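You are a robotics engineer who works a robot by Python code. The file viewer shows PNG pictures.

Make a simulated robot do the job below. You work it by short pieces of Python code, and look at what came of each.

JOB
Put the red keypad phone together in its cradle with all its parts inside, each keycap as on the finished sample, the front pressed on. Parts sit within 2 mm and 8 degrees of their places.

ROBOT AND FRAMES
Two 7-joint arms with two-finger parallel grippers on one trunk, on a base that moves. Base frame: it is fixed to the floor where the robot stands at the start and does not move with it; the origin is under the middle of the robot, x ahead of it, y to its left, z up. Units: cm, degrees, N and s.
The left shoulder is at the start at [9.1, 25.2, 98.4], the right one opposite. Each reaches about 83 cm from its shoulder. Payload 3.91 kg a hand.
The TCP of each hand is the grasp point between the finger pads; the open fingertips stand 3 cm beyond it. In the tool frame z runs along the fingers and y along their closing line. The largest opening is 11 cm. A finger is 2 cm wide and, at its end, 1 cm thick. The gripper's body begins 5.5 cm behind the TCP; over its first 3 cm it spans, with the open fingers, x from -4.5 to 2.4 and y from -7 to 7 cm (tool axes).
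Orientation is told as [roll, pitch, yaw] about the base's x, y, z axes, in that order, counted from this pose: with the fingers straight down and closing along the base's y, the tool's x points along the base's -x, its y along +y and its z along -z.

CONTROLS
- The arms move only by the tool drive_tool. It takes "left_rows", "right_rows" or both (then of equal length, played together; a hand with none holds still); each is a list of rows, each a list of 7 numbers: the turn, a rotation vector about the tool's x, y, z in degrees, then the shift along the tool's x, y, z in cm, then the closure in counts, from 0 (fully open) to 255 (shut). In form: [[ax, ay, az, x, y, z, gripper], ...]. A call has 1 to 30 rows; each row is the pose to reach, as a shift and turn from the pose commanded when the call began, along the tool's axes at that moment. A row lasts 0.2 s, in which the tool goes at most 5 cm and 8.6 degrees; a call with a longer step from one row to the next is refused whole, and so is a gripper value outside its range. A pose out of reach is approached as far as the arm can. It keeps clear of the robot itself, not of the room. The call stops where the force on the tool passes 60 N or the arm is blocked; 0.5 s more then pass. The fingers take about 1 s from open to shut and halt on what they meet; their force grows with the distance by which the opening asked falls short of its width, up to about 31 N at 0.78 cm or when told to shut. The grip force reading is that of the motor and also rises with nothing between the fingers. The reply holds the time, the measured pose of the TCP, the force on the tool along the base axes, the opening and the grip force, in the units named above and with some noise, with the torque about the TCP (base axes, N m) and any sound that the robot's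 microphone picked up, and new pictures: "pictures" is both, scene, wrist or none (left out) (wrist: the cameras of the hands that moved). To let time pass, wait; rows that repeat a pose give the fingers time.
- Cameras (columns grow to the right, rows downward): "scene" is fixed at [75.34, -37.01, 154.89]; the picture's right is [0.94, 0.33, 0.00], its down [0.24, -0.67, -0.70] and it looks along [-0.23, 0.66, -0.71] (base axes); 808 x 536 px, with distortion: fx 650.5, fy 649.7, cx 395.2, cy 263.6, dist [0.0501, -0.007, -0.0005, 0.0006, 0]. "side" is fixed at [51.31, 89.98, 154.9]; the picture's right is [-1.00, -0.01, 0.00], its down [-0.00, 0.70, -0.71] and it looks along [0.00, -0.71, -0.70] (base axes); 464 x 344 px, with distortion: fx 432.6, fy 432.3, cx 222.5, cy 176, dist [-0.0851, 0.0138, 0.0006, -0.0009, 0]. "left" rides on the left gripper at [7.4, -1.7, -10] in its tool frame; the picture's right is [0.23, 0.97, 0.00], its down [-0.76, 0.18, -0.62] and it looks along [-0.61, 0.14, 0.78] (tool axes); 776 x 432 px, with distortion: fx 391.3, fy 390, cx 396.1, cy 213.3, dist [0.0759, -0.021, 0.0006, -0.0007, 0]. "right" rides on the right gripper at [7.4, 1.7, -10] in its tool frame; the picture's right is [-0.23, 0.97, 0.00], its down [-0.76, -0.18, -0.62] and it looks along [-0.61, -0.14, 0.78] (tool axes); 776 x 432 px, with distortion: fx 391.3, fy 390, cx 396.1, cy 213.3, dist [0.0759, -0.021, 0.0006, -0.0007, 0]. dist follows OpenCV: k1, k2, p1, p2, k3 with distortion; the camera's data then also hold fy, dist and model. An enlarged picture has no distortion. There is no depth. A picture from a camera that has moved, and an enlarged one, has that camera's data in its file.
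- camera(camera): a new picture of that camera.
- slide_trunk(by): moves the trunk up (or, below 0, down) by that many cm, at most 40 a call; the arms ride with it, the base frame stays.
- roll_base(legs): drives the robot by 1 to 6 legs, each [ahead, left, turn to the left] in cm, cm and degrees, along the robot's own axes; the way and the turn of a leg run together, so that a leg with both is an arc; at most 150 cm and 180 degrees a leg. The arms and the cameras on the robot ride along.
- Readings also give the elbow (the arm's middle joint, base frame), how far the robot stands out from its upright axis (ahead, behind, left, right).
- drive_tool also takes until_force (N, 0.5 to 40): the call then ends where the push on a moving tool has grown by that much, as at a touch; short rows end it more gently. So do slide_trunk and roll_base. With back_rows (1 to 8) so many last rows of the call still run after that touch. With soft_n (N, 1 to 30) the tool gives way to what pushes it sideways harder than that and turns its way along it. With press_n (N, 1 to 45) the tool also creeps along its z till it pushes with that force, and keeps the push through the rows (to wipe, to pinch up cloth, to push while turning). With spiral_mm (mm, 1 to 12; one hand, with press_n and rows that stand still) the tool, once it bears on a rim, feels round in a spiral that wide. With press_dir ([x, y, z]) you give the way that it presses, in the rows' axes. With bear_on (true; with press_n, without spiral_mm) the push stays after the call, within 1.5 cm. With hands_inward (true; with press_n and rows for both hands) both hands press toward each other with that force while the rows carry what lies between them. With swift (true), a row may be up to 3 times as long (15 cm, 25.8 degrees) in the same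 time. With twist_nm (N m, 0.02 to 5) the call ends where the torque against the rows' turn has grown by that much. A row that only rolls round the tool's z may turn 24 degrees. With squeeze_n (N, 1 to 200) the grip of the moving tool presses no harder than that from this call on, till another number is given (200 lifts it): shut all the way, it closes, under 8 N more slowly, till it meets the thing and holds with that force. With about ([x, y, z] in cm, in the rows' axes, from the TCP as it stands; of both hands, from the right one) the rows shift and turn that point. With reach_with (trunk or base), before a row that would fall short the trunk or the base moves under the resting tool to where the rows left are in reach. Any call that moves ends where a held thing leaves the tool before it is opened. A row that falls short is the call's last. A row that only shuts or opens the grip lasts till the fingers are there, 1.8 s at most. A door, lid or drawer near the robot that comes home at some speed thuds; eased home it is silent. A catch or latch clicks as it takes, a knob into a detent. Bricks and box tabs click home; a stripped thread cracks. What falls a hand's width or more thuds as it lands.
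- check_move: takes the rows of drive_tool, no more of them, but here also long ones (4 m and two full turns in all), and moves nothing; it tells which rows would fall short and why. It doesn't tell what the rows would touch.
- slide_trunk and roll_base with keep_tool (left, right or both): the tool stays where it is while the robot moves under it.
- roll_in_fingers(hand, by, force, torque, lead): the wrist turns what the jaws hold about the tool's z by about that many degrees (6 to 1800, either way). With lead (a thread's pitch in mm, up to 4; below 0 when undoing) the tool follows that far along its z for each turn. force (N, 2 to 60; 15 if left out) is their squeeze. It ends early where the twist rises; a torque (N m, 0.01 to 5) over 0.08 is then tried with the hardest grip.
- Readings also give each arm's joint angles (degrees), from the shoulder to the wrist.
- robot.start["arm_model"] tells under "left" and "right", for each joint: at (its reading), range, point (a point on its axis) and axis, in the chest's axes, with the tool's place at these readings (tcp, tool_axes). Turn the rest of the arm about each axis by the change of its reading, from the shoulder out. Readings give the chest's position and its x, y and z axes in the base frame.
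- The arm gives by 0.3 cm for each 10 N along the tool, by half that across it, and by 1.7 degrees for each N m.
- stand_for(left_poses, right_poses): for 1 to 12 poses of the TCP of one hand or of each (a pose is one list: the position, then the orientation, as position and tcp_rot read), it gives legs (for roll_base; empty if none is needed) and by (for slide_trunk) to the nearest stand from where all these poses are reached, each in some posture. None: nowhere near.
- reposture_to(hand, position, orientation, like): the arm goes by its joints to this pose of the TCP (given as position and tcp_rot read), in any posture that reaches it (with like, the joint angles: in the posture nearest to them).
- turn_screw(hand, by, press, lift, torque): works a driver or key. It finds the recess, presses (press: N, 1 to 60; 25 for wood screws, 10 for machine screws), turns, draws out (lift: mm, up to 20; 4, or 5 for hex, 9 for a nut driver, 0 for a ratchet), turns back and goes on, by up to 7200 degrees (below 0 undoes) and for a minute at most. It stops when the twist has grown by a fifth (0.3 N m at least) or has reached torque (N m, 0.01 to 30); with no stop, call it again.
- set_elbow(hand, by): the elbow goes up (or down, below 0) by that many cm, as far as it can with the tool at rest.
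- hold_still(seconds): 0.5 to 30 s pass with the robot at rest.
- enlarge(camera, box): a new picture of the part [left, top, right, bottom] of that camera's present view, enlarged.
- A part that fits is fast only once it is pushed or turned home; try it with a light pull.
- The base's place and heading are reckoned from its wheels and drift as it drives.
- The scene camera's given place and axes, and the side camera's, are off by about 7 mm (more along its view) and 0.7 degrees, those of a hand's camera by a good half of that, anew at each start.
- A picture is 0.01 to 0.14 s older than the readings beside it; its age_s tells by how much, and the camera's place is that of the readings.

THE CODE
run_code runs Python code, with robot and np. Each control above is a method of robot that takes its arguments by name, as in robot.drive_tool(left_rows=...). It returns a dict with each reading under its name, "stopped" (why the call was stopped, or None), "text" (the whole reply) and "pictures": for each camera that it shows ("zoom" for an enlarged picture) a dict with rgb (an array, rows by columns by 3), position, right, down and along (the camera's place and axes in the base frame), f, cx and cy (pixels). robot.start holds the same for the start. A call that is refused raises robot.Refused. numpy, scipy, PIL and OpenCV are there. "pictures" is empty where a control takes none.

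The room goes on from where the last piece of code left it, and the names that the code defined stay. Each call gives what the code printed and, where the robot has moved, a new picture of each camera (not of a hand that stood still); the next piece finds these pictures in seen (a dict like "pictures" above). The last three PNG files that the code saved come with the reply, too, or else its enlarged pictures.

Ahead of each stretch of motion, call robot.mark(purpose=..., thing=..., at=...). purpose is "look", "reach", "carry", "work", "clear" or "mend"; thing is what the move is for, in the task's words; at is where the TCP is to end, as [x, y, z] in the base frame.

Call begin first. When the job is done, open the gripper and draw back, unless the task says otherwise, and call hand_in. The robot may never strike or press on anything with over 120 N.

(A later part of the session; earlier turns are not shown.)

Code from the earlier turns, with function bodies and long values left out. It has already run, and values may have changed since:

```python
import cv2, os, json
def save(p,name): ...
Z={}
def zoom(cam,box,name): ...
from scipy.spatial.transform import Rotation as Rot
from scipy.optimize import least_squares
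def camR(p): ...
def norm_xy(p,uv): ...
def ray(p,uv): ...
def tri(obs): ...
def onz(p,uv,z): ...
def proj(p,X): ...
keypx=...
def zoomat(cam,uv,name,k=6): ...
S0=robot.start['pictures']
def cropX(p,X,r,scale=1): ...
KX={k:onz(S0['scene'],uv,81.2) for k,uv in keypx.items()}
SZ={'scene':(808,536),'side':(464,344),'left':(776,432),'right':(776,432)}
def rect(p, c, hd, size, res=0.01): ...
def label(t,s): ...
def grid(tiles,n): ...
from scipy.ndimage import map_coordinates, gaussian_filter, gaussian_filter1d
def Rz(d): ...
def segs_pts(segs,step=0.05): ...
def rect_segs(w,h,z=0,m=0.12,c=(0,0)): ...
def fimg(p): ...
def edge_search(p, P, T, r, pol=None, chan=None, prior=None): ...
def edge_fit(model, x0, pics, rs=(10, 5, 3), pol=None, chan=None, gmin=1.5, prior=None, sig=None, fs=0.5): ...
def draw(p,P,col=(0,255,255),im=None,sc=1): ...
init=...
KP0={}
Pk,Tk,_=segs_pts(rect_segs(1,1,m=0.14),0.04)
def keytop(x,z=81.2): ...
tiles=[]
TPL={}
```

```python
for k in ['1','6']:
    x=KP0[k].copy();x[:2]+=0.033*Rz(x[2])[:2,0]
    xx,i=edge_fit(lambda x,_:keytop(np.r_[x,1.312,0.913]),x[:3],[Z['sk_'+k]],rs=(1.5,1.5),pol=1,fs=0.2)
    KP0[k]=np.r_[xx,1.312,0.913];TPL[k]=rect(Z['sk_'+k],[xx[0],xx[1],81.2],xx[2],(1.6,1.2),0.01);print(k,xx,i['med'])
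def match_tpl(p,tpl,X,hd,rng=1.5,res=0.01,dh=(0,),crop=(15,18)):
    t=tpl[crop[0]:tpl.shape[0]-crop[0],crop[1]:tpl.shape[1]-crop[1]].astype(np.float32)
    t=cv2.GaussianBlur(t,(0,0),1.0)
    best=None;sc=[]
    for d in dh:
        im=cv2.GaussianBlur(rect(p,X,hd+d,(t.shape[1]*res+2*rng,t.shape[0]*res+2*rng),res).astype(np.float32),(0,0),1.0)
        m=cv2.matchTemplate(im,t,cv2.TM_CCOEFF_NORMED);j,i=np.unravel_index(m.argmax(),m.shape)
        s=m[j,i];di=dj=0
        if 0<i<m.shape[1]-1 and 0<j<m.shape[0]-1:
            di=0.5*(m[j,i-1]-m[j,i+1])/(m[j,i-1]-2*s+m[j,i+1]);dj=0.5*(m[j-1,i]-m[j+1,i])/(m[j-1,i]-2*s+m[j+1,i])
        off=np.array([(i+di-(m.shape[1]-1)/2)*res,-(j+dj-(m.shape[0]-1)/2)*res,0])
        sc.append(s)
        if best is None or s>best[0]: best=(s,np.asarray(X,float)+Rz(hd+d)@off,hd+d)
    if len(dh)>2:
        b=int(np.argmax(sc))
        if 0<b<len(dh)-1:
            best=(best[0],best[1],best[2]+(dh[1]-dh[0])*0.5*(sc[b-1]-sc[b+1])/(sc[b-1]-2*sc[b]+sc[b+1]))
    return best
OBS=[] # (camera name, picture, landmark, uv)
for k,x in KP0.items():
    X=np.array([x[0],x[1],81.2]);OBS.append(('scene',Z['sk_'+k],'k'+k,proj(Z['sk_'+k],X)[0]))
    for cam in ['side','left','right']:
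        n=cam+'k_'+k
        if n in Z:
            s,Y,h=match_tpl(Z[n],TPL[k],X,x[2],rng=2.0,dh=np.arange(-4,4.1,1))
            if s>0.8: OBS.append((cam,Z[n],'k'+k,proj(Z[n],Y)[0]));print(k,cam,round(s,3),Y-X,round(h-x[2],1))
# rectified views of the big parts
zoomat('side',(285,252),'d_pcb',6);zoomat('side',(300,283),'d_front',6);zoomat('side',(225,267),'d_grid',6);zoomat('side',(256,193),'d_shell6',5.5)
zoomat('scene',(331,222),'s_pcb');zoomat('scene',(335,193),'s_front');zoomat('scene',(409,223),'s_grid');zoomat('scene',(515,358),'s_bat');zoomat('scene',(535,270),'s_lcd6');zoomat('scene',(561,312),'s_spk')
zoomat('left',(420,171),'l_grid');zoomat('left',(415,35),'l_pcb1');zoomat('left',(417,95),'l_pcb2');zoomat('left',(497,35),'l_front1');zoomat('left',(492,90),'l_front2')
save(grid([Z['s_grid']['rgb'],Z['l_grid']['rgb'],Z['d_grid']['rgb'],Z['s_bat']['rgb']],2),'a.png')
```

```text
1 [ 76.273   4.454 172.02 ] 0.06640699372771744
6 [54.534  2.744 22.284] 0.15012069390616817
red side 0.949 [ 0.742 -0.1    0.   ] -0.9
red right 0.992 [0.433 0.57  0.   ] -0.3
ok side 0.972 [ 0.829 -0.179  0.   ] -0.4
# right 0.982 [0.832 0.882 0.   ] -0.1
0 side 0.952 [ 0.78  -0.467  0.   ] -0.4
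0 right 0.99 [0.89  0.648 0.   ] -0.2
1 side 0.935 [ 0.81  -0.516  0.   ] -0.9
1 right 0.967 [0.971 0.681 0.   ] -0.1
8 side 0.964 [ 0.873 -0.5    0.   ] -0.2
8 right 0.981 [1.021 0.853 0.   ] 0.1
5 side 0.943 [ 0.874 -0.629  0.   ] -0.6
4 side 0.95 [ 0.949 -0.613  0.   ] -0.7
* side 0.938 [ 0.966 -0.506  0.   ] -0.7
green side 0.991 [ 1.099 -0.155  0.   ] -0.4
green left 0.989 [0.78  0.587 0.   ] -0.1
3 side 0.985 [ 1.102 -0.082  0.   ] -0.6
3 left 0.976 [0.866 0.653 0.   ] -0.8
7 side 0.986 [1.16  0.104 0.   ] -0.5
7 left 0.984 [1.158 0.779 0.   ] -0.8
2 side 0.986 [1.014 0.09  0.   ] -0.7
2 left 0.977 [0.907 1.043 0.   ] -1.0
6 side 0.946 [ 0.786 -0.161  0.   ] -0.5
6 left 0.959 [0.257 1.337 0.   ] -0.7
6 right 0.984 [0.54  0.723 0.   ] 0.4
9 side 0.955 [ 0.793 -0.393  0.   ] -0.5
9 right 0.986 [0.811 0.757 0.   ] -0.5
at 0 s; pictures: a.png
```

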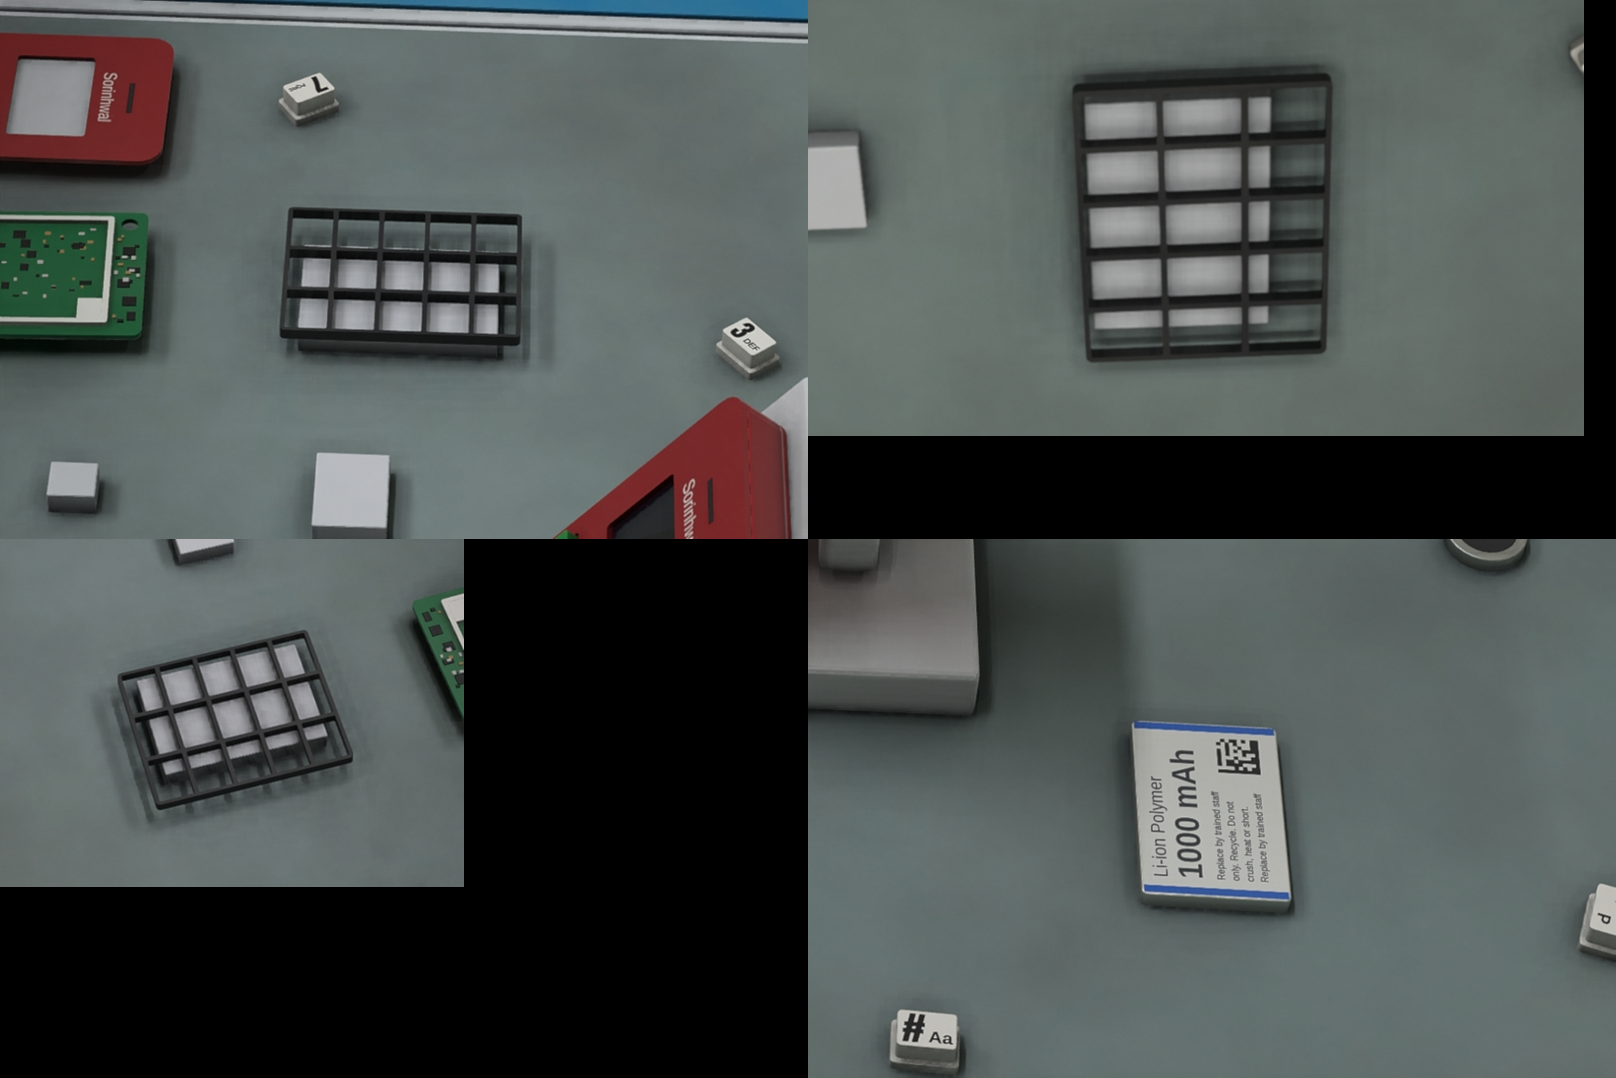

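```python
R0=np.diag([-1.,1,-1])
def Rrpy(r): return Rot.from_euler('xyz',r,degrees=True).as_matrix()@R0
def pose(r,h): return np.array(r[h+'_position'],float),Rrpy(r[h+'_tcp_rot'])
ims=[]
for h in ['left','right']:
    t,R=pose(robot.start,h)
    for sgn in (-1,1):
        C=t+R@[0,sgn*6,2.5]
        for cam in [h,'scene','side']:
            uv=proj(S0[cam],C)[0];W,H=SZ[cam]
            if not(0<uv[0]<W and 0<uv[1]<H): continue
            z=zoomat(cam,uv,f'f_{h}{sgn}_{cam}',3 if cam==h else 6)
            P,_,_=segs_pts([((-1,sgn*5.5,3),(1,sgn*5.5,3)),((1,sgn*5.5,3),(1,sgn*6.5,3)),((1,sgn*6.5,3),(-1,sgn*6.5,3)),((-1,sgn*6.5,3),(-1,sgn*5.5,3)),((1,sgn*5.5,3),(1,sgn*5.5,0)),((-1,sgn*5.5,3),(-1,sgn*5.5,0))],0.02)
            ims.append((cam,label(draw(z,P@R.T+t),f'{h}{sgn} {cam}')))
save(grid([i for c,i in ims if c in('left','right')],2),'a.png')
save(grid([i for c,i in ims if c=='scene'],2),'b.png')
save(grid([i for c,i in ims if c=='side'],2),'c.png')
```

```text
at 0 s; pictures: a.png, b.png, c.png
```

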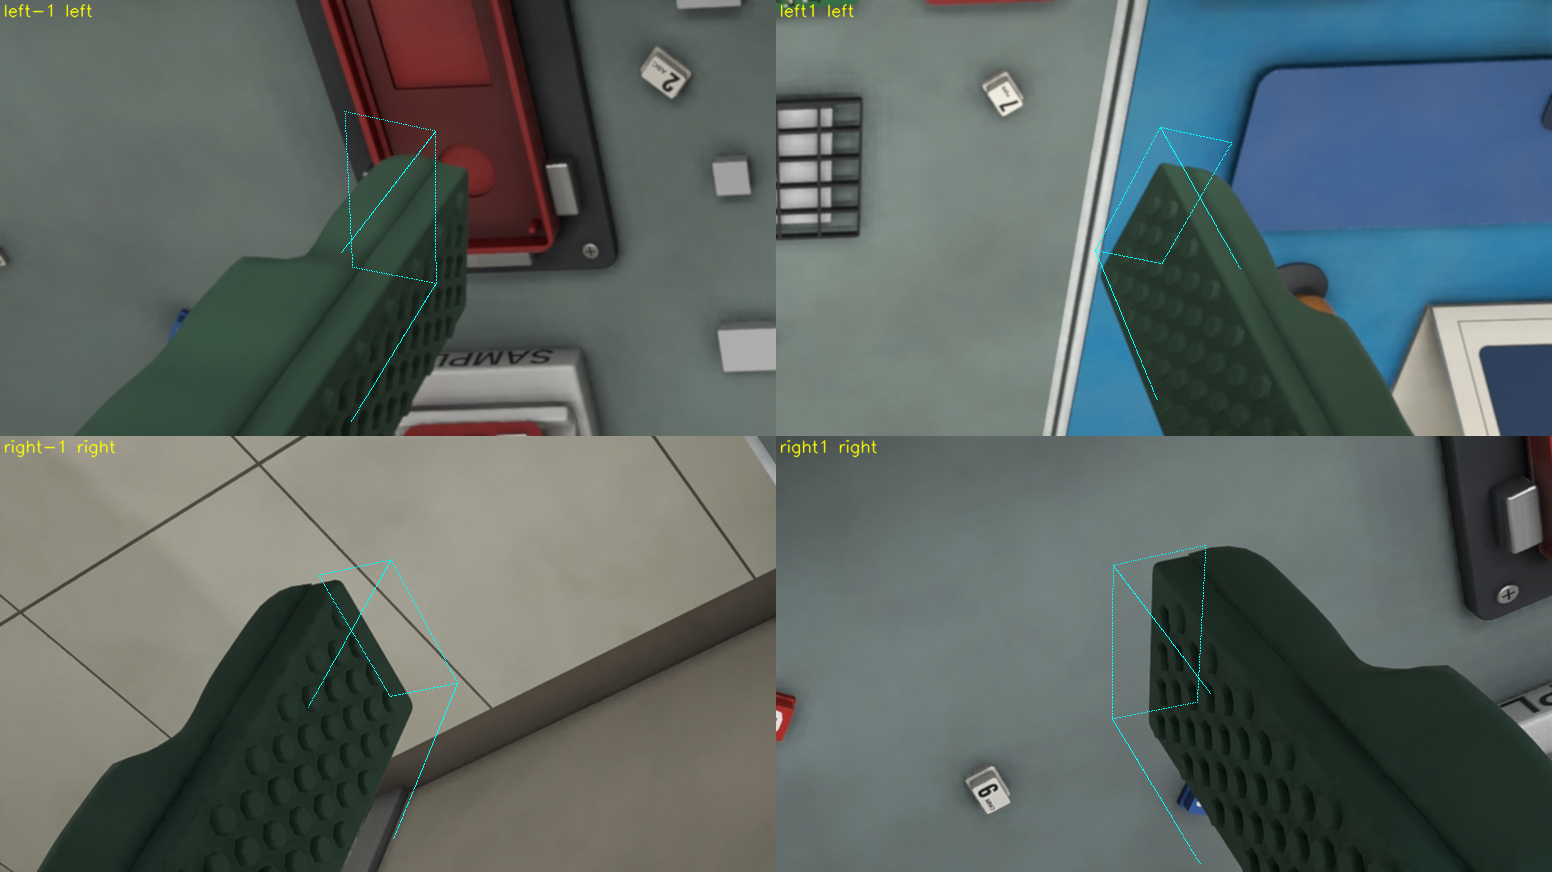

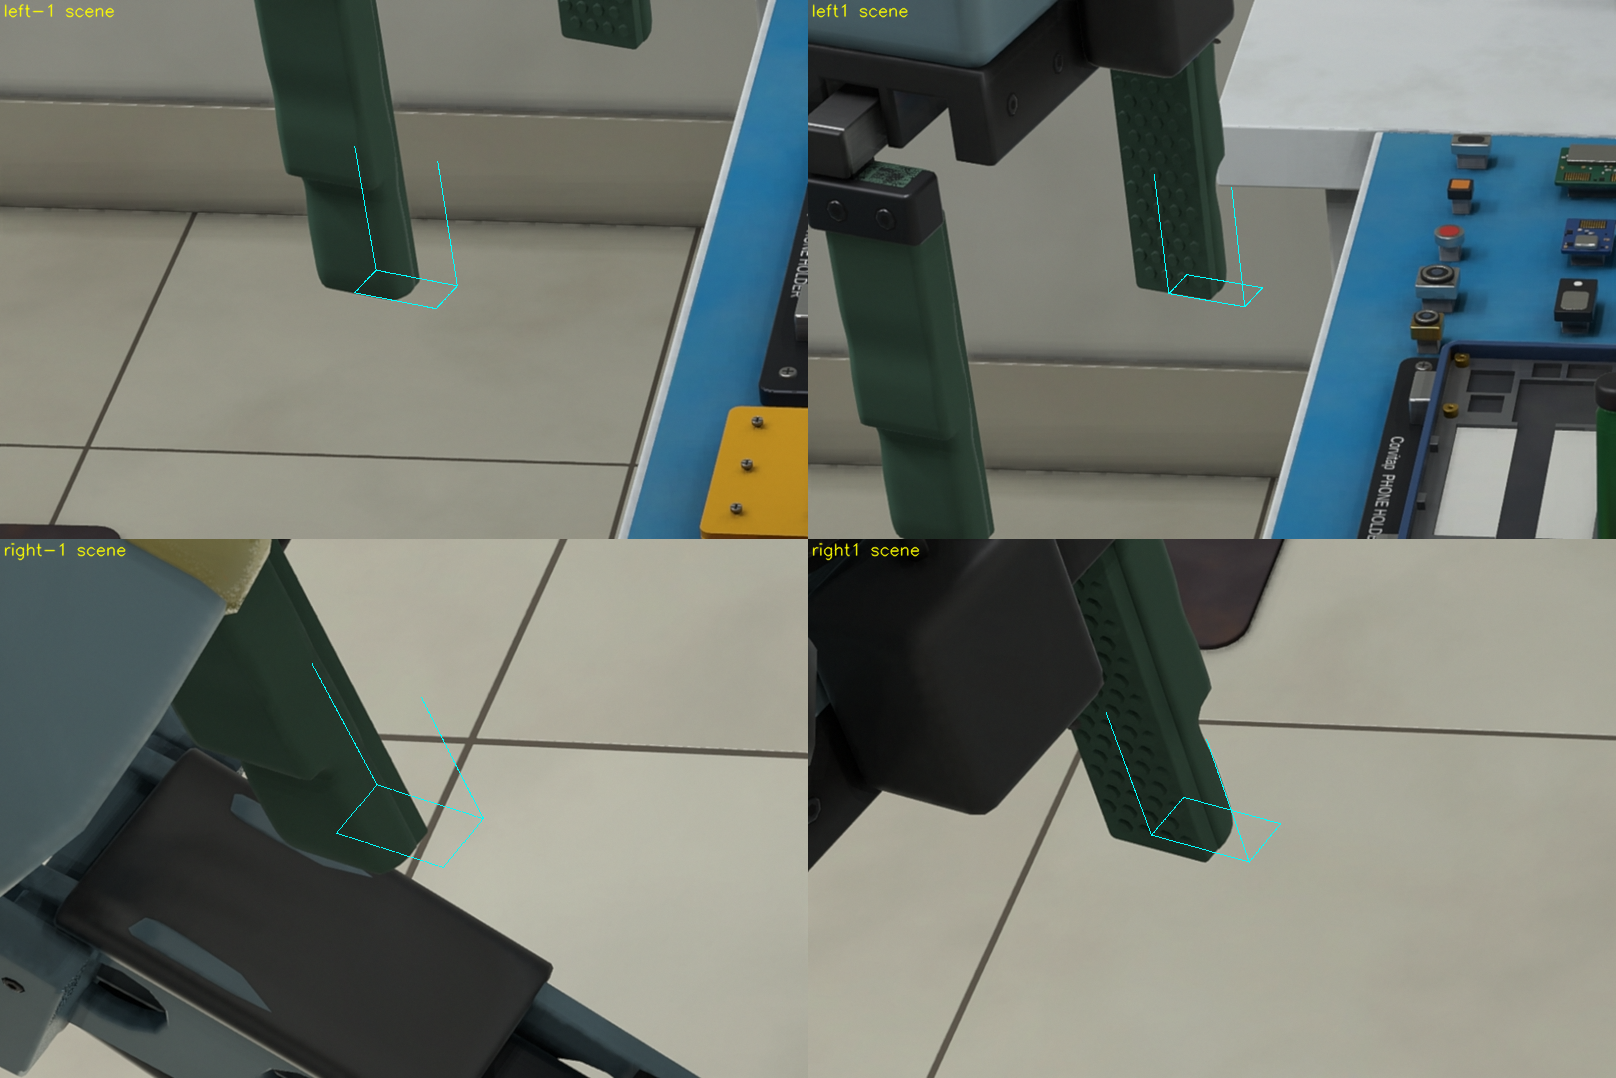

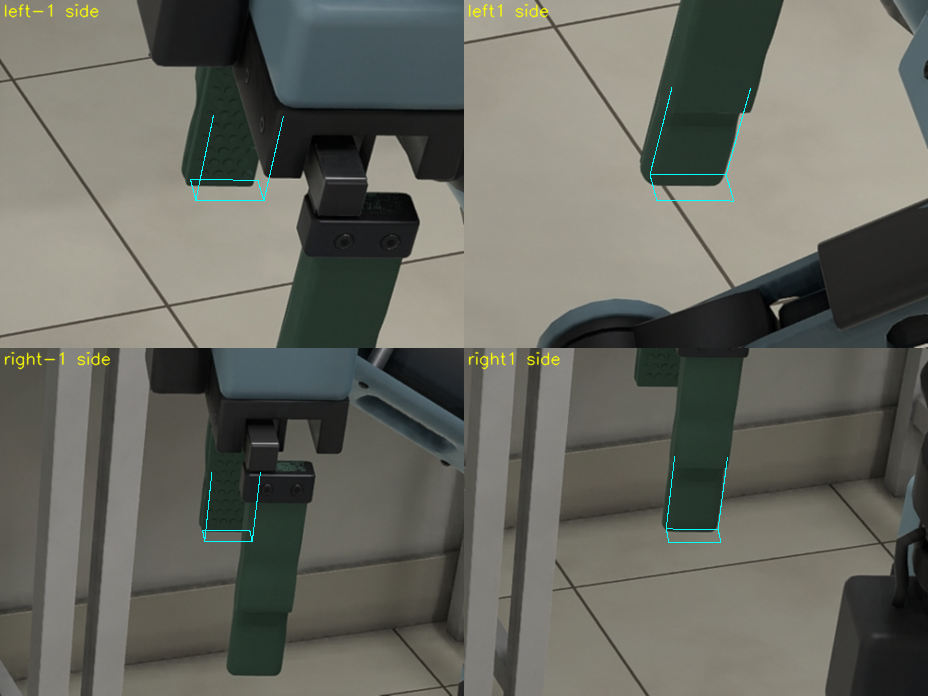

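```python
# camera corrections: 6 numbers each (rotvec deg in camera axes, shift cm in camera axes)
CAL={c:np.zeros(6) for c in SZ}
def corr(p,c):
    R=camR(p);R2=R@Rot.from_rotvec(np.radians(c[:3])).as_matrix()
    q=dict(p);q['position']=np.asarray(p['position'],float)+R@c[3:];q['right'],q['down'],q['along']=R2.T;return q
FO=[('left','left',-1,1,(469,167)),('left','left',-1,-1,(467,312)),('left','left',1,1,(386,161)),('left','left',1,-1,(324,277)),
    ('right','right',-1,1,(341,142)),('right','right',-1,-1,(414,272)),('right','right',1,1,(377,126)),('right','right',1,-1,(373,283)),
    ('scene','left',1,1,(329,288)),('scene','left',1,-1,(404,301)),('scene','right',1,1,(304,298)),('scene','right',1,-1,(399,324)),
    ('side','left',-1,-1,(187,186)),('side','left',-1,1,(254,186)),('side','right',-1,-1,(201,181))]
keys=list(KP0);cams=list(SZ)
def ba_res(x,show=False):
    C={c:x[6*i:6*i+6] for i,c in enumerate(cams)};zk=x[24];fz,fw=x[25:27];XY=x[27:].reshape(-1,2)
    o=[]
    for cam,p,l,uv in OBS:
        e=proj(corr(p,C[cam]),np.r_[XY[keys.index(l[1:])],zk])[0]-uv;o.append(e/0.7)
        if show:print(cam,l,e)
    for cam,h,sg,sx,uv in FO:
        t,R=pose(robot.start,h);e=proj(corr(Z[f'f_{h}{sg}_{cam}'],C[cam]),t+R@[sx*fw,sg*5.5,fz])[0]-uv;o.append(e/3)
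        if show:print(cam,h,sg,sx,e)
    for c in cams:o.append(C[c]/(0.5 if c in('scene','side') else 0.3))
    o.append([(fz-3)/0.05,(fw-1)/0.05])
    return np.concatenate(o)
x0=np.r_[np.zeros(24),81.2,3,1,np.array([KP0[k][:2] for k in keys]).ravel()]
s=least_squares(ba_res,x0,loss='soft_l1');ba_res(s.x,True)
print(s.x[:24].reshape(4,6),s.x[24:27]);print(np.sqrt(np.diag(np.linalg.inv(s.jac.T@s.jac)))[:31])
for i,c in enumerate(cams):CAL[c]=s.x[6*i:6*i+6]
ZK=s.x[24]
```

```text
scene kred [0.398 0.049]
side kred [ 0.157 -0.25 ]
right kred [-0.088 -0.257]
scene kok [-0.028 -0.054]
side kok [-0.075 -0.095]
scene k# [0.077 0.24 ]
right k# [ 0.121 -0.179]
scene k0 [-0.078 -0.178]
side k0 [0.112 0.061]
right k0 [-0.111  0.358]
scene k1 [-0.111  0.019]
side k1 [0.094 0.028]
right k1 [0.083 0.287]
scene k8 [-0.092  0.022]
side k8 [-0.124  0.01 ]
right k8 [0.027 0.041]
scene k5 [-0.09   0.053]
side k5 [-0.163  0.128]
scene k4 [0.034 0.051]
side k4 [0.095 0.144]
scene k* [-0.057 -0.001]
side k* [-0.103 -0.016]
scene kgreen [-0.101  0.116]
side kgreen [-0.065 -0.139]
left kgreen [0.164 0.077]
scene k3 [0.044 0.064]
side k3 [ 0.04  -0.169]
left k3 [0.132 0.015]
scene k7 [-0.072  0.38 ]
side k7 [-0.038 -0.141]
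left k7 [0.241 0.07 ]
scene k2 [ 0.297 -0.399]
side k2 [0.156 0.239]
left k2 [-0.326 -0.078]
scene k6 [ 0.385 -0.027]
side k6 [ 0.102 -0.23 ]
left k6 [-0.123 -0.032]
right k6 [ 0.021 -0.211]
scene k9 [-0.04  -0.047]
side k9 [-0.235  0.3  ]
right k9 [-0.143 -0.079]
left left -1 1 [3.032 1.284]
left left -1 -1 [ 1.259 -2.478]
left left 1 1 [-2.316  0.795]
left left 1 -1 [-3.105 -0.746]
right right -1 1 [ 0.801 -0.455]
right right -1 -1 [ 3.362 -0.208]
right right 1 1 [-0.771 -0.348]
right right 1 -1 [-0.835  8.476]
scene left 1 1 [-1.422 -2.75 ]
scene left 1 -1 [-1.087 -2.756]
scene right 1 1 [-5.52  -0.285]
scene right 1 -1 [-2.99   0.269]
side left -1 -1 [0.608 1.277]
side left -1 1 [0.553 2.132]
side right -1 -1 [-0.288  0.216]
[[ 0.179  0.365  0.146 -0.007  0.238  0.82 ]
 [-0.096  0.124 -0.369  0.2    0.311  0.212]
 [ 0.098 -0.062 -0.571 -0.171 -0.275 -0.562]
 [-0.02   0.042  0.194  0.072 -0.338  1.275]] [81.083  2.983  0.982]
[0.057 0.081 0.061 0.146 0.098 0.143 0.069 0.073 0.065 0.134 0.12  0.185 0.064 0.097 0.052 0.04  0.047 0.066 0.083 0.083 0.079 0.03  0.047 0.06
 0.088 0.053 0.016 0.049 0.045 0.054 0.051]
at 0 s; pictures: none, as the robot has not moved
```

```python
def camof(n):
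    if n.startswith('f_'): return n.split('_')[-1]
    for pre,c in [('sk_','scene'),('s_','scene'),('sidek','side'),('d_','side'),('leftk','left'),('l_','left'),('rightk','right'),('r_','right')]:
        if n.startswith(pre): return c
for n in Z: Z[n]['cam']=camof(n)
def cal(p):
    if isinstance(p,str): p=Z[p]
    fimg(p);return corr(p,CAL[p['cam']])
KP={k:np.r_[s.x[27:].reshape(-1,2)[i],0] for i,k in enumerate(keys)}
for k in keys:
    x=KP0[k];p=Z['sk_'+k];a=np.array([x[0],x[1],81.2]);d=Rz(x[2])[:,0]*0.5
    A=onz(cal(p),proj(p,a-d)[0],ZK);B=onz(cal(p),proj(p,a+d)[0],ZK);KP[k][2]=np.degrees(np.arctan2(*(B-A)[[1,0]]))
    print(k,KP[k],np.linalg.norm(B-A))
zoomat('right',(740,50),'r_shell',4);Z['r_shell']['cam']='right'
scr=[tri([(cal('s_shell'),a),(cal('d_shell'),b)]) for a,b in [((124,147),(393,164)),((670,168),(92,228)),((70,365),(335,52)),((645,389),(46,110))]]
print(scr)
C0=np.mean([a for a,b in scr],0);d=scr[1][0]-scr[0][0]+scr[3][0]-scr[2][0];H0=np.degrees(np.arctan2(d[1],d[0]));print(C0,H0)
def gridlines(im,size,res,step=1):
    im=im.copy();h,w=im.shape[:2]
    for v in np.arange(-20,20.1,step):
        x=int(round((w-1)/2+v/res));y=int(round((h-1)/2-v/res))
        if 0<=x<w: im[:8,x]=(255,255,0);im[-8:,x]=(255,255,0);im[::8,x]=(255,255,0);cv2.putText(im,'%g'%v,(x+2,18),0,0.35,(255,255,0),1)
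        if 0<=y<h: im[y,:8]=(255,255,0);im[y,::8]=(255,255,0);cv2.putText(im,'%g'%v,(8,y-2),0,0.35,(255,255,0),1)
    return im
save(grid([gridlines(rect(cal(n),[C0[0],C0[1],82.4],H0,(16,9),0.02),(16,9),0.02) for n in ['s_shell','d_shell6','l_shell','r_shell']],2),'a.png')
```

```text
red [ 50.207  -3.719 -29.268] 0.9928612979444205
ok [ 56.836  10.759 158.898] 0.9934582138451187
# [68.525 12.375 13.039] 0.9939614209384758
0 [ 72.758   2.541 -42.734] 0.9939594735271208
1 [ 76.495   4.845 171.691] 0.9935287920243291
8 [78.152 12.296 49.168] 0.996091895486108
5 [84.882  9.08  82.538] 0.996533771145387
4 [  86.415   14.913 -178.724] 0.9946013313182086
* [ 82.365  20.531 -91.269] 0.997563289665067
green [  66.03    42.199 -174.929] 0.995267181619072
3 [ 60.486  42.773 -34.821] 0.9959607107765439
7 [  45.35    49.06  -130.268] 0.9977086912878764
2 [  41.54    28.598 -115.438] 0.9965914569591974
6 [54.905  3.264 22.024] 0.9928966649806915
9 [  68.071    6.529 -123.107] 0.9952817799503922
[(array([35.307, 22.746, 81.146]), [np.float64(0.029862329655139644), np.float64(0.02986232965513662)]), (array([48.854, 26.716, 81.143]), [np.float64(0.0023282794051304053), np.float64(0.002328279405124607)]), (array([37.332, 15.669, 81.155]), [np.float64(0.009923272239129342), np.float64(0.00992327223913063)]), (array([50.904, 19.619, 81.135]), [np.float64(0.0029887583594461844), np.float64(0.002988758359443357)])]
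[43.099 21.187 81.145] 16.28084028751023
at 0 s; pictures: a.png
```

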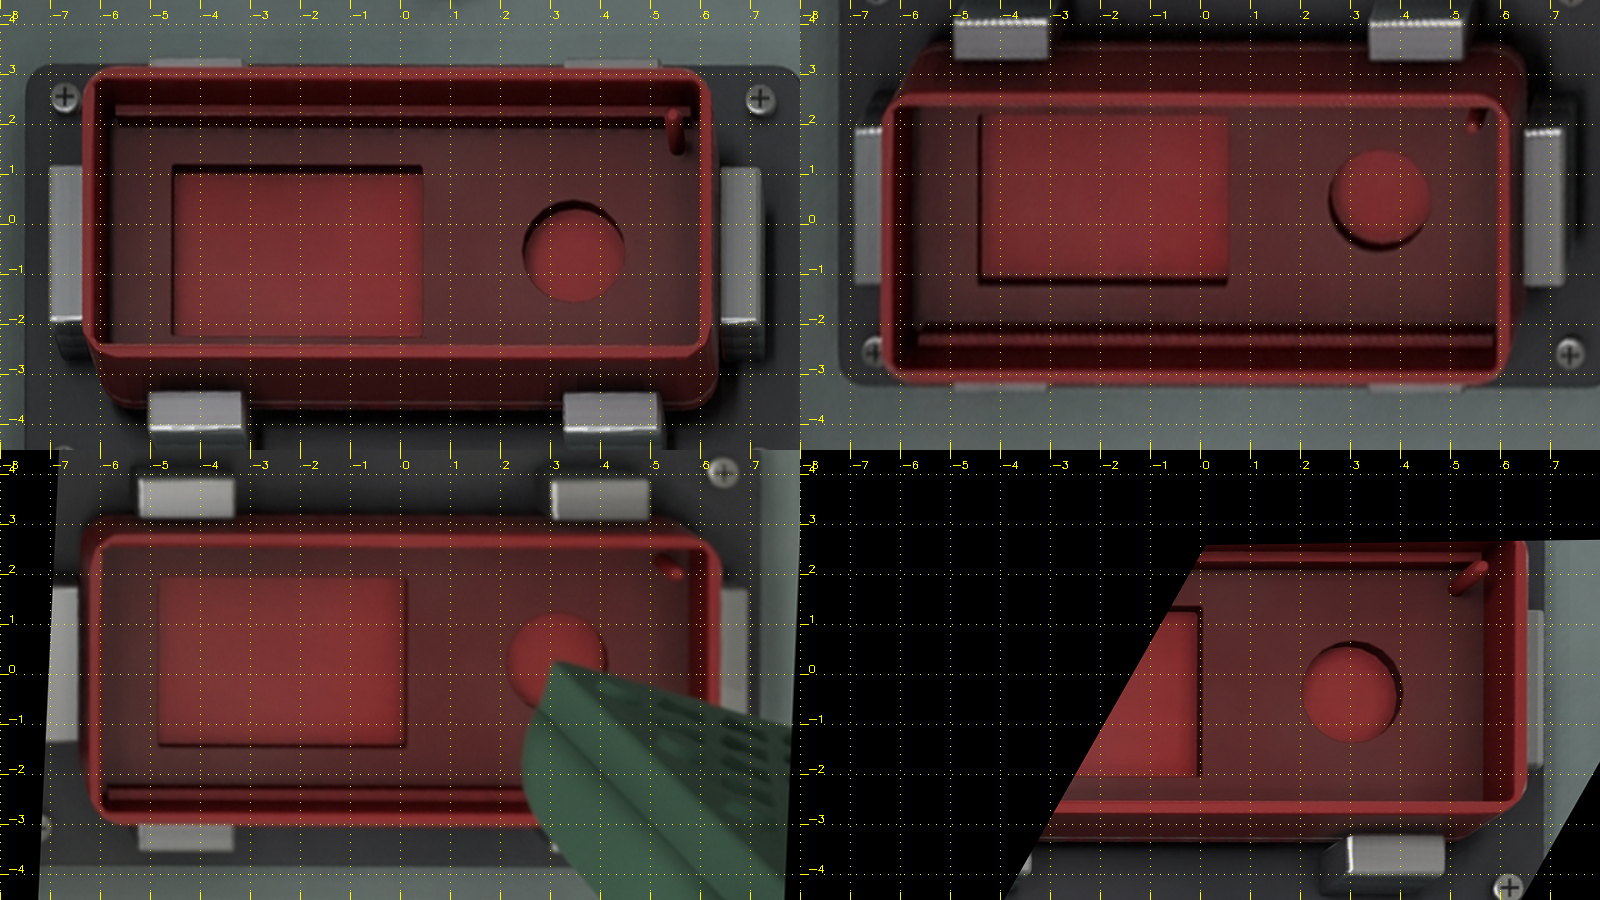

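```python
def W(x,P,T):  # x=[X,Y,hd]
    R=Rz(x[2]);return P@R.T+[x[0],x[1],0],T@R.T
def circ(c,r,a0=0,a1=360,n=60):
    a=np.radians(np.linspace(a0,a1,n,endpoint=False))
    return np.c_[c[0]+r*np.cos(a),c[1]+r*np.sin(a),np.full(n,c[2])],np.c_[-np.sin(a),np.cos(a),np.zeros(n)]
def rectpts(w,h,z,m=0.1,c=(0,0),n=(40,20),sides=(0,1,2,3)):
    S=rect_segs(w,h,z,m,c);P=[];T=[]
    for i in sides:
        a,b=map(np.array,S[i]);k=n[i%2];P.append(a+np.linspace(0,1,k)[:,None]*(b-a));T.append(np.tile((b-a)/np.linalg.norm(b-a),(k,1)))
    return np.vstack(P),np.vstack(T)
pics=[cal(n) for n in ['s_shell','d_shell6','l_shell']]
def m_in(x,k): P,T=rectpts(x[4],x[5],x[3],0.6);return W(x,P,T)
x,i=edge_fit(m_in,[C0[0],C0[1],H0,82.7,12.2,5.3],pics,rs=(4,2.5,2),pol=-1,chan=[1,0,0]);print('inner',x,i['med'],i['inl']);SH=x.copy()
x,i=edge_fit(m_in,np.r_[SH[:4],12.6,5.75],pics,rs=(3,2.5,2),pol=1,chan=[1,-.5,-.5]);print('outer',x,i['med'],i['inl'])
def m_bat(x,k):
    P,T=rectpts(x[3],x[4],x[2],0.15,c=x[:2]);return W(SH,P,T)
x,i=edge_fit(m_bat,[-2.2,0,81.83,5.0,3.44],pics,rs=(3,2.5,2));print('bat',x,i['med'],i['inl']);xb=x
def m_spk(x,k):
    P,T=circ(x[:3],x[3]);return W(SH,P,T)
x,i=edge_fit(m_spk,[3.4,0,81.83,1.03],pics[:2],rs=(3,2.5,2));print('spk',x,i['med'],i['inl']);xs=x
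ims=[]
for p in pics:
    im=draw(p,m_in(SH,0)[0]);draw(p,m_bat(xb,0)[0],im=im);draw(p,m_spk(xs,0)[0],im=im);ims.append(im)
save(grid(ims,2),'a.png')
Xp=onz(cal('s_pcb'),(404,270),81.3);print(Xp)
save(grid([gridlines(rect(cal(n),Xp,H0,(14,7),0.0175),0,0.0175) for n in ['s_pcb','d_pcb','l_pcb1','l_pcb2']],2),'b.png')
Xf=onz(cal('s_front'),(404,270),81.6);print(Xf)
save(grid([gridlines(rect(cal(n),Xf,H0,(14,8),0.0175),0,0.0175) for n in ['s_front','d_front','l_front1','l_front2']],2),'c.png')
```

```text
inner [43.092 21.189 16.089 82.681 12.08   5.286] 0.21239795846713044 0.9912790697674418
outer [43.102 21.187 16.102 82.67  12.549  5.809] 0.2245792727989509 0.9941520467836257
bat [-2.178 -0.011 81.839  5.078  3.456] 0.19973010418513754 0.9222222222222223
spk [ 3.394 -0.012 81.842  1.024] 0.18043678707928967 0.9416666666666667
[38.18  37.899 81.3  ]
[35.963 44.942 81.6  ]
at 0 s; pictures: a.png, b.png, c.png
```

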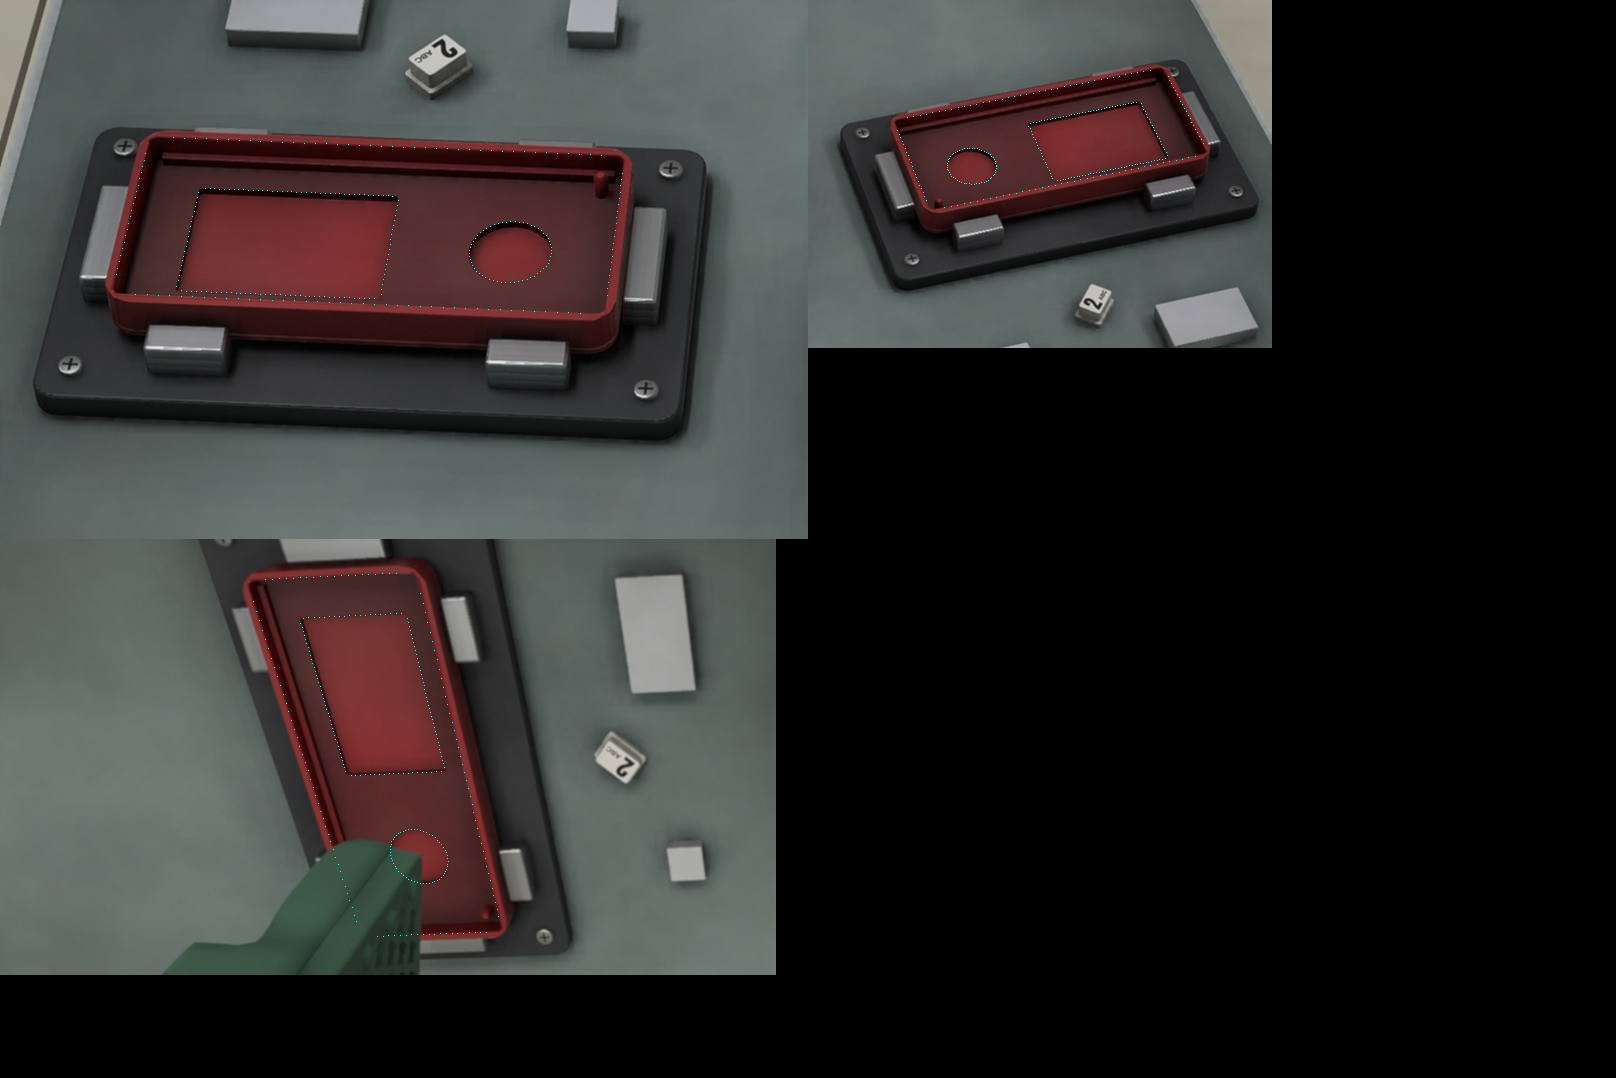

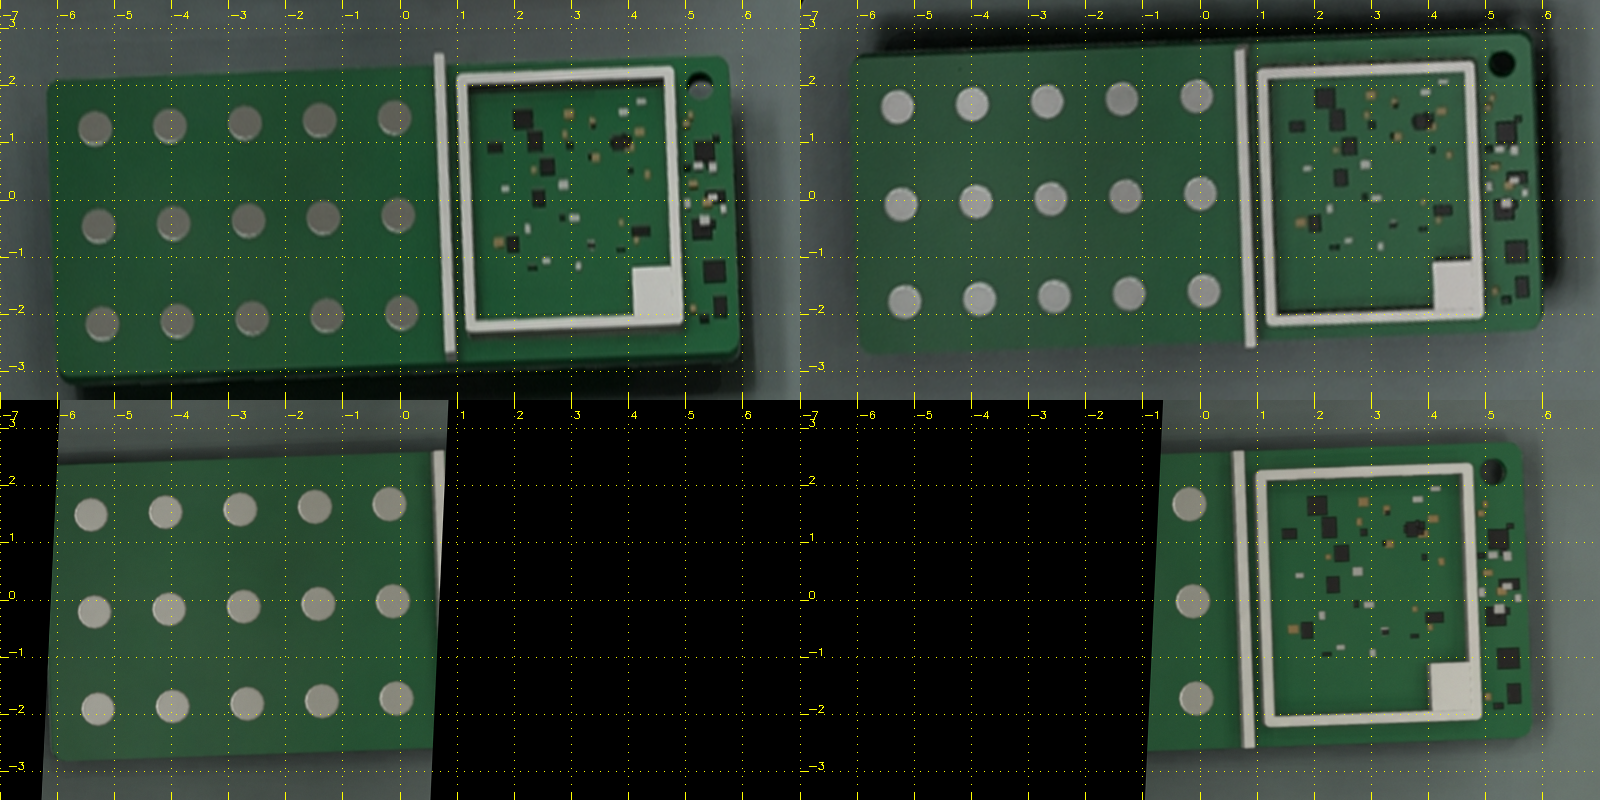

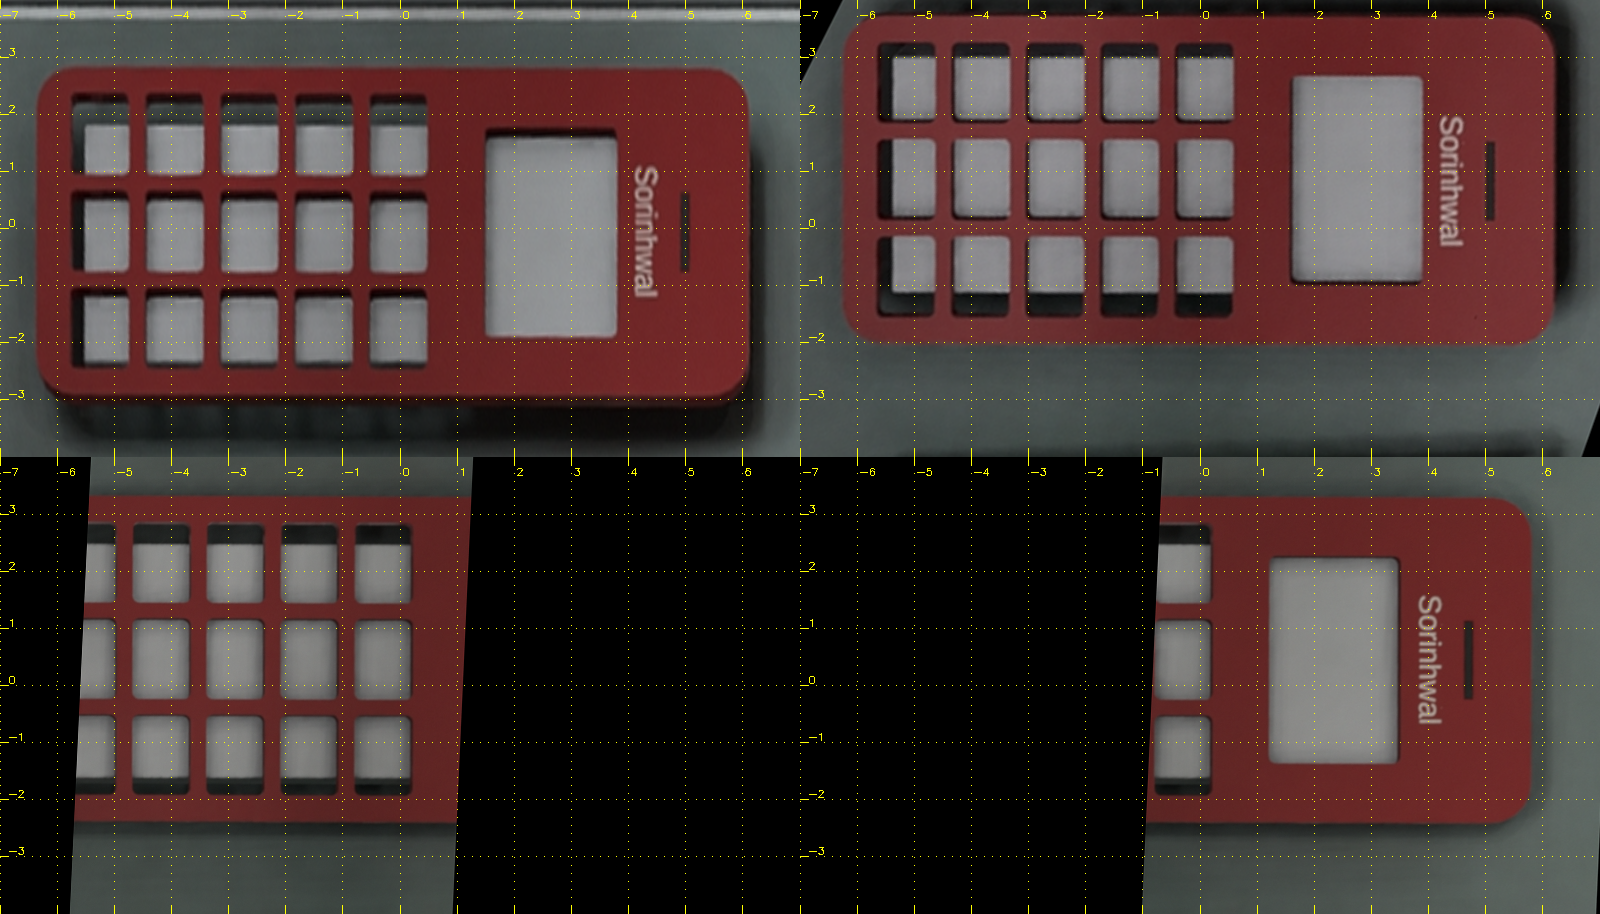

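```python
def cat(L): return np.vstack([a for a,b in L]),np.vstack([b for a,b in L])
def PF(c,hd,u,v,z=0): return np.array([c[0],c[1],0])+Rz(hd)@[u,v,z]
pics=[cal(n) for n in ['s_pcb','d_pcb','l_pcb1','l_pcb2']]
def m_pads(x,k=0):  # centre pad X,Y,hd,z,pitch u,pitch v,r
    return W(x,*cat([circ((i*x[4],j*x[5],x[3]),x[6],n=16) for i in range(-2,3) for j in (-1,0,1)]))
c=PF(Xp,H0,-2.62,-0.17)
x,i=edge_fit(m_pads,[c[0],c[1],H0+2,81.09,1.31,1.71,0.29],pics,rs=(5,3,2),pol=1,chan=[1,0,0]);print('pads',x,i['med'],i['inl']);xp=x
def m_r(x,k,base,m=0.1): return W(base,*rectpts(x[3],x[4],x[2],m,c=x[:2]))
x,i=edge_fit(lambda x,k:m_r(x,k,xp,0.35),[2.55,0,81.07,11.95,5.17],pics,rs=(3,2.5,2));print('board',x,i['med'],i['inl']);xbo=x
x,i=edge_fit(lambda x,k:m_r(x,k,xp,0.03),[3.42,0,81.27,0.17,5.2],pics,rs=(3,2.5,2),pol=1,chan=[1,0,0]);print('bar',x,i['med'],i['inl']);xbar=x
x,i=edge_fit(lambda x,k:m_r(x,k,xp,0.2),[5.62,0,81.23,3.8,4.5],pics,rs=(3,2.5,2),pol=1,chan=[1,0,0]);print('seat out',x,i['med'],i['inl']);xso=x
x,i=edge_fit(lambda x,k:m_r(x,k,xp,0.9),[5.62,0,81.23,3.45,4.15],pics,rs=(3,2.5,2),pol=-1,chan=[1,0,0]);print('seat in',x,i['med'],i['inl']);xsi=x
ims=[]
for p in pics:
    im=draw(p,m_pads(xp)[0])
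    for q in (xbo,xbar,xso,xsi): draw(p,m_r(q,0,xp)[0],im=im)
    ims.append(im)
save(grid(ims,2),'a.png')
pics=[cal(n) for n in ['s_front','d_front','l_front1','l_front2']]
def m_holes(x,k=0):
    return W(x,*cat([rectpts(x[6],x[7],x[3],0.15,c=(i*x[4],j*x[5]),n=(4,5)) for i in range(-2,3) for j in (-1,0,1)]))
c=PF(Xf,H0,-2.55,0.4)
x,i=edge_fit(m_holes,[c[0],c[1],H0-0.2,81.1,1.3,1.7,1.0,1.4],pics,rs=(4,3,2),pol=1,chan=[-1,1,0.5]);print('holes',x,i['med'],i['inl']);xh=x
x,i=edge_fit(lambda x,k:m_r(x,k,xh,0.9),[2.5,0,81.1,12.5,5.75],pics,rs=(3,2.5,2),pol=1,chan=[1,-.5,-.5]);print('front',x,i['med'],i['inl']);xfr=x
ims=[]
for p in pics:
    im=draw(p,m_holes(xh)[0]);draw(p,m_r(xfr,0,xh)[0],im=im);ims.append(im)
save(grid(ims,2),'b.png')
Xg=onz(cal('s_grid'),(401,272),81.3);print(Xg)
save(grid([gridlines(rect(cal(n),Xg,H0,(8,7),0.0125),0,0.0125) for n in ['s_grid','d_grid','l_grid']],3),'c.png')
```

```text
pads [35.635 37.037 18.344 81.091  1.313  1.71   0.293] 0.2559697910816369 0.9661458333333334
board [ 2.52  -0.002 81.077 12.005  5.208] 0.22592424528867028 0.9546742209631728
bar [ 3.47  -0.001 81.261  0.187  5.217] 0.17504608376705902 1.0
seat out [ 5.658 -0.003 81.251  3.817  4.511] 0.16076325367701472 1.0
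seat in [ 5.656 -0.003 81.247  3.446  4.139] 0.1833506551140043 1.0
holes [33.174 44.714 16.093 81.036  1.309  1.701  0.996  1.376] 0.500495909093901 0.7190184049079754
front [ 2.507  0.015 81.079 12.552  5.774] 0.2183645726596452 1.0
[50.609 41.9   81.3  ]
at 0 s; pictures: a.png, b.png, c.png
```

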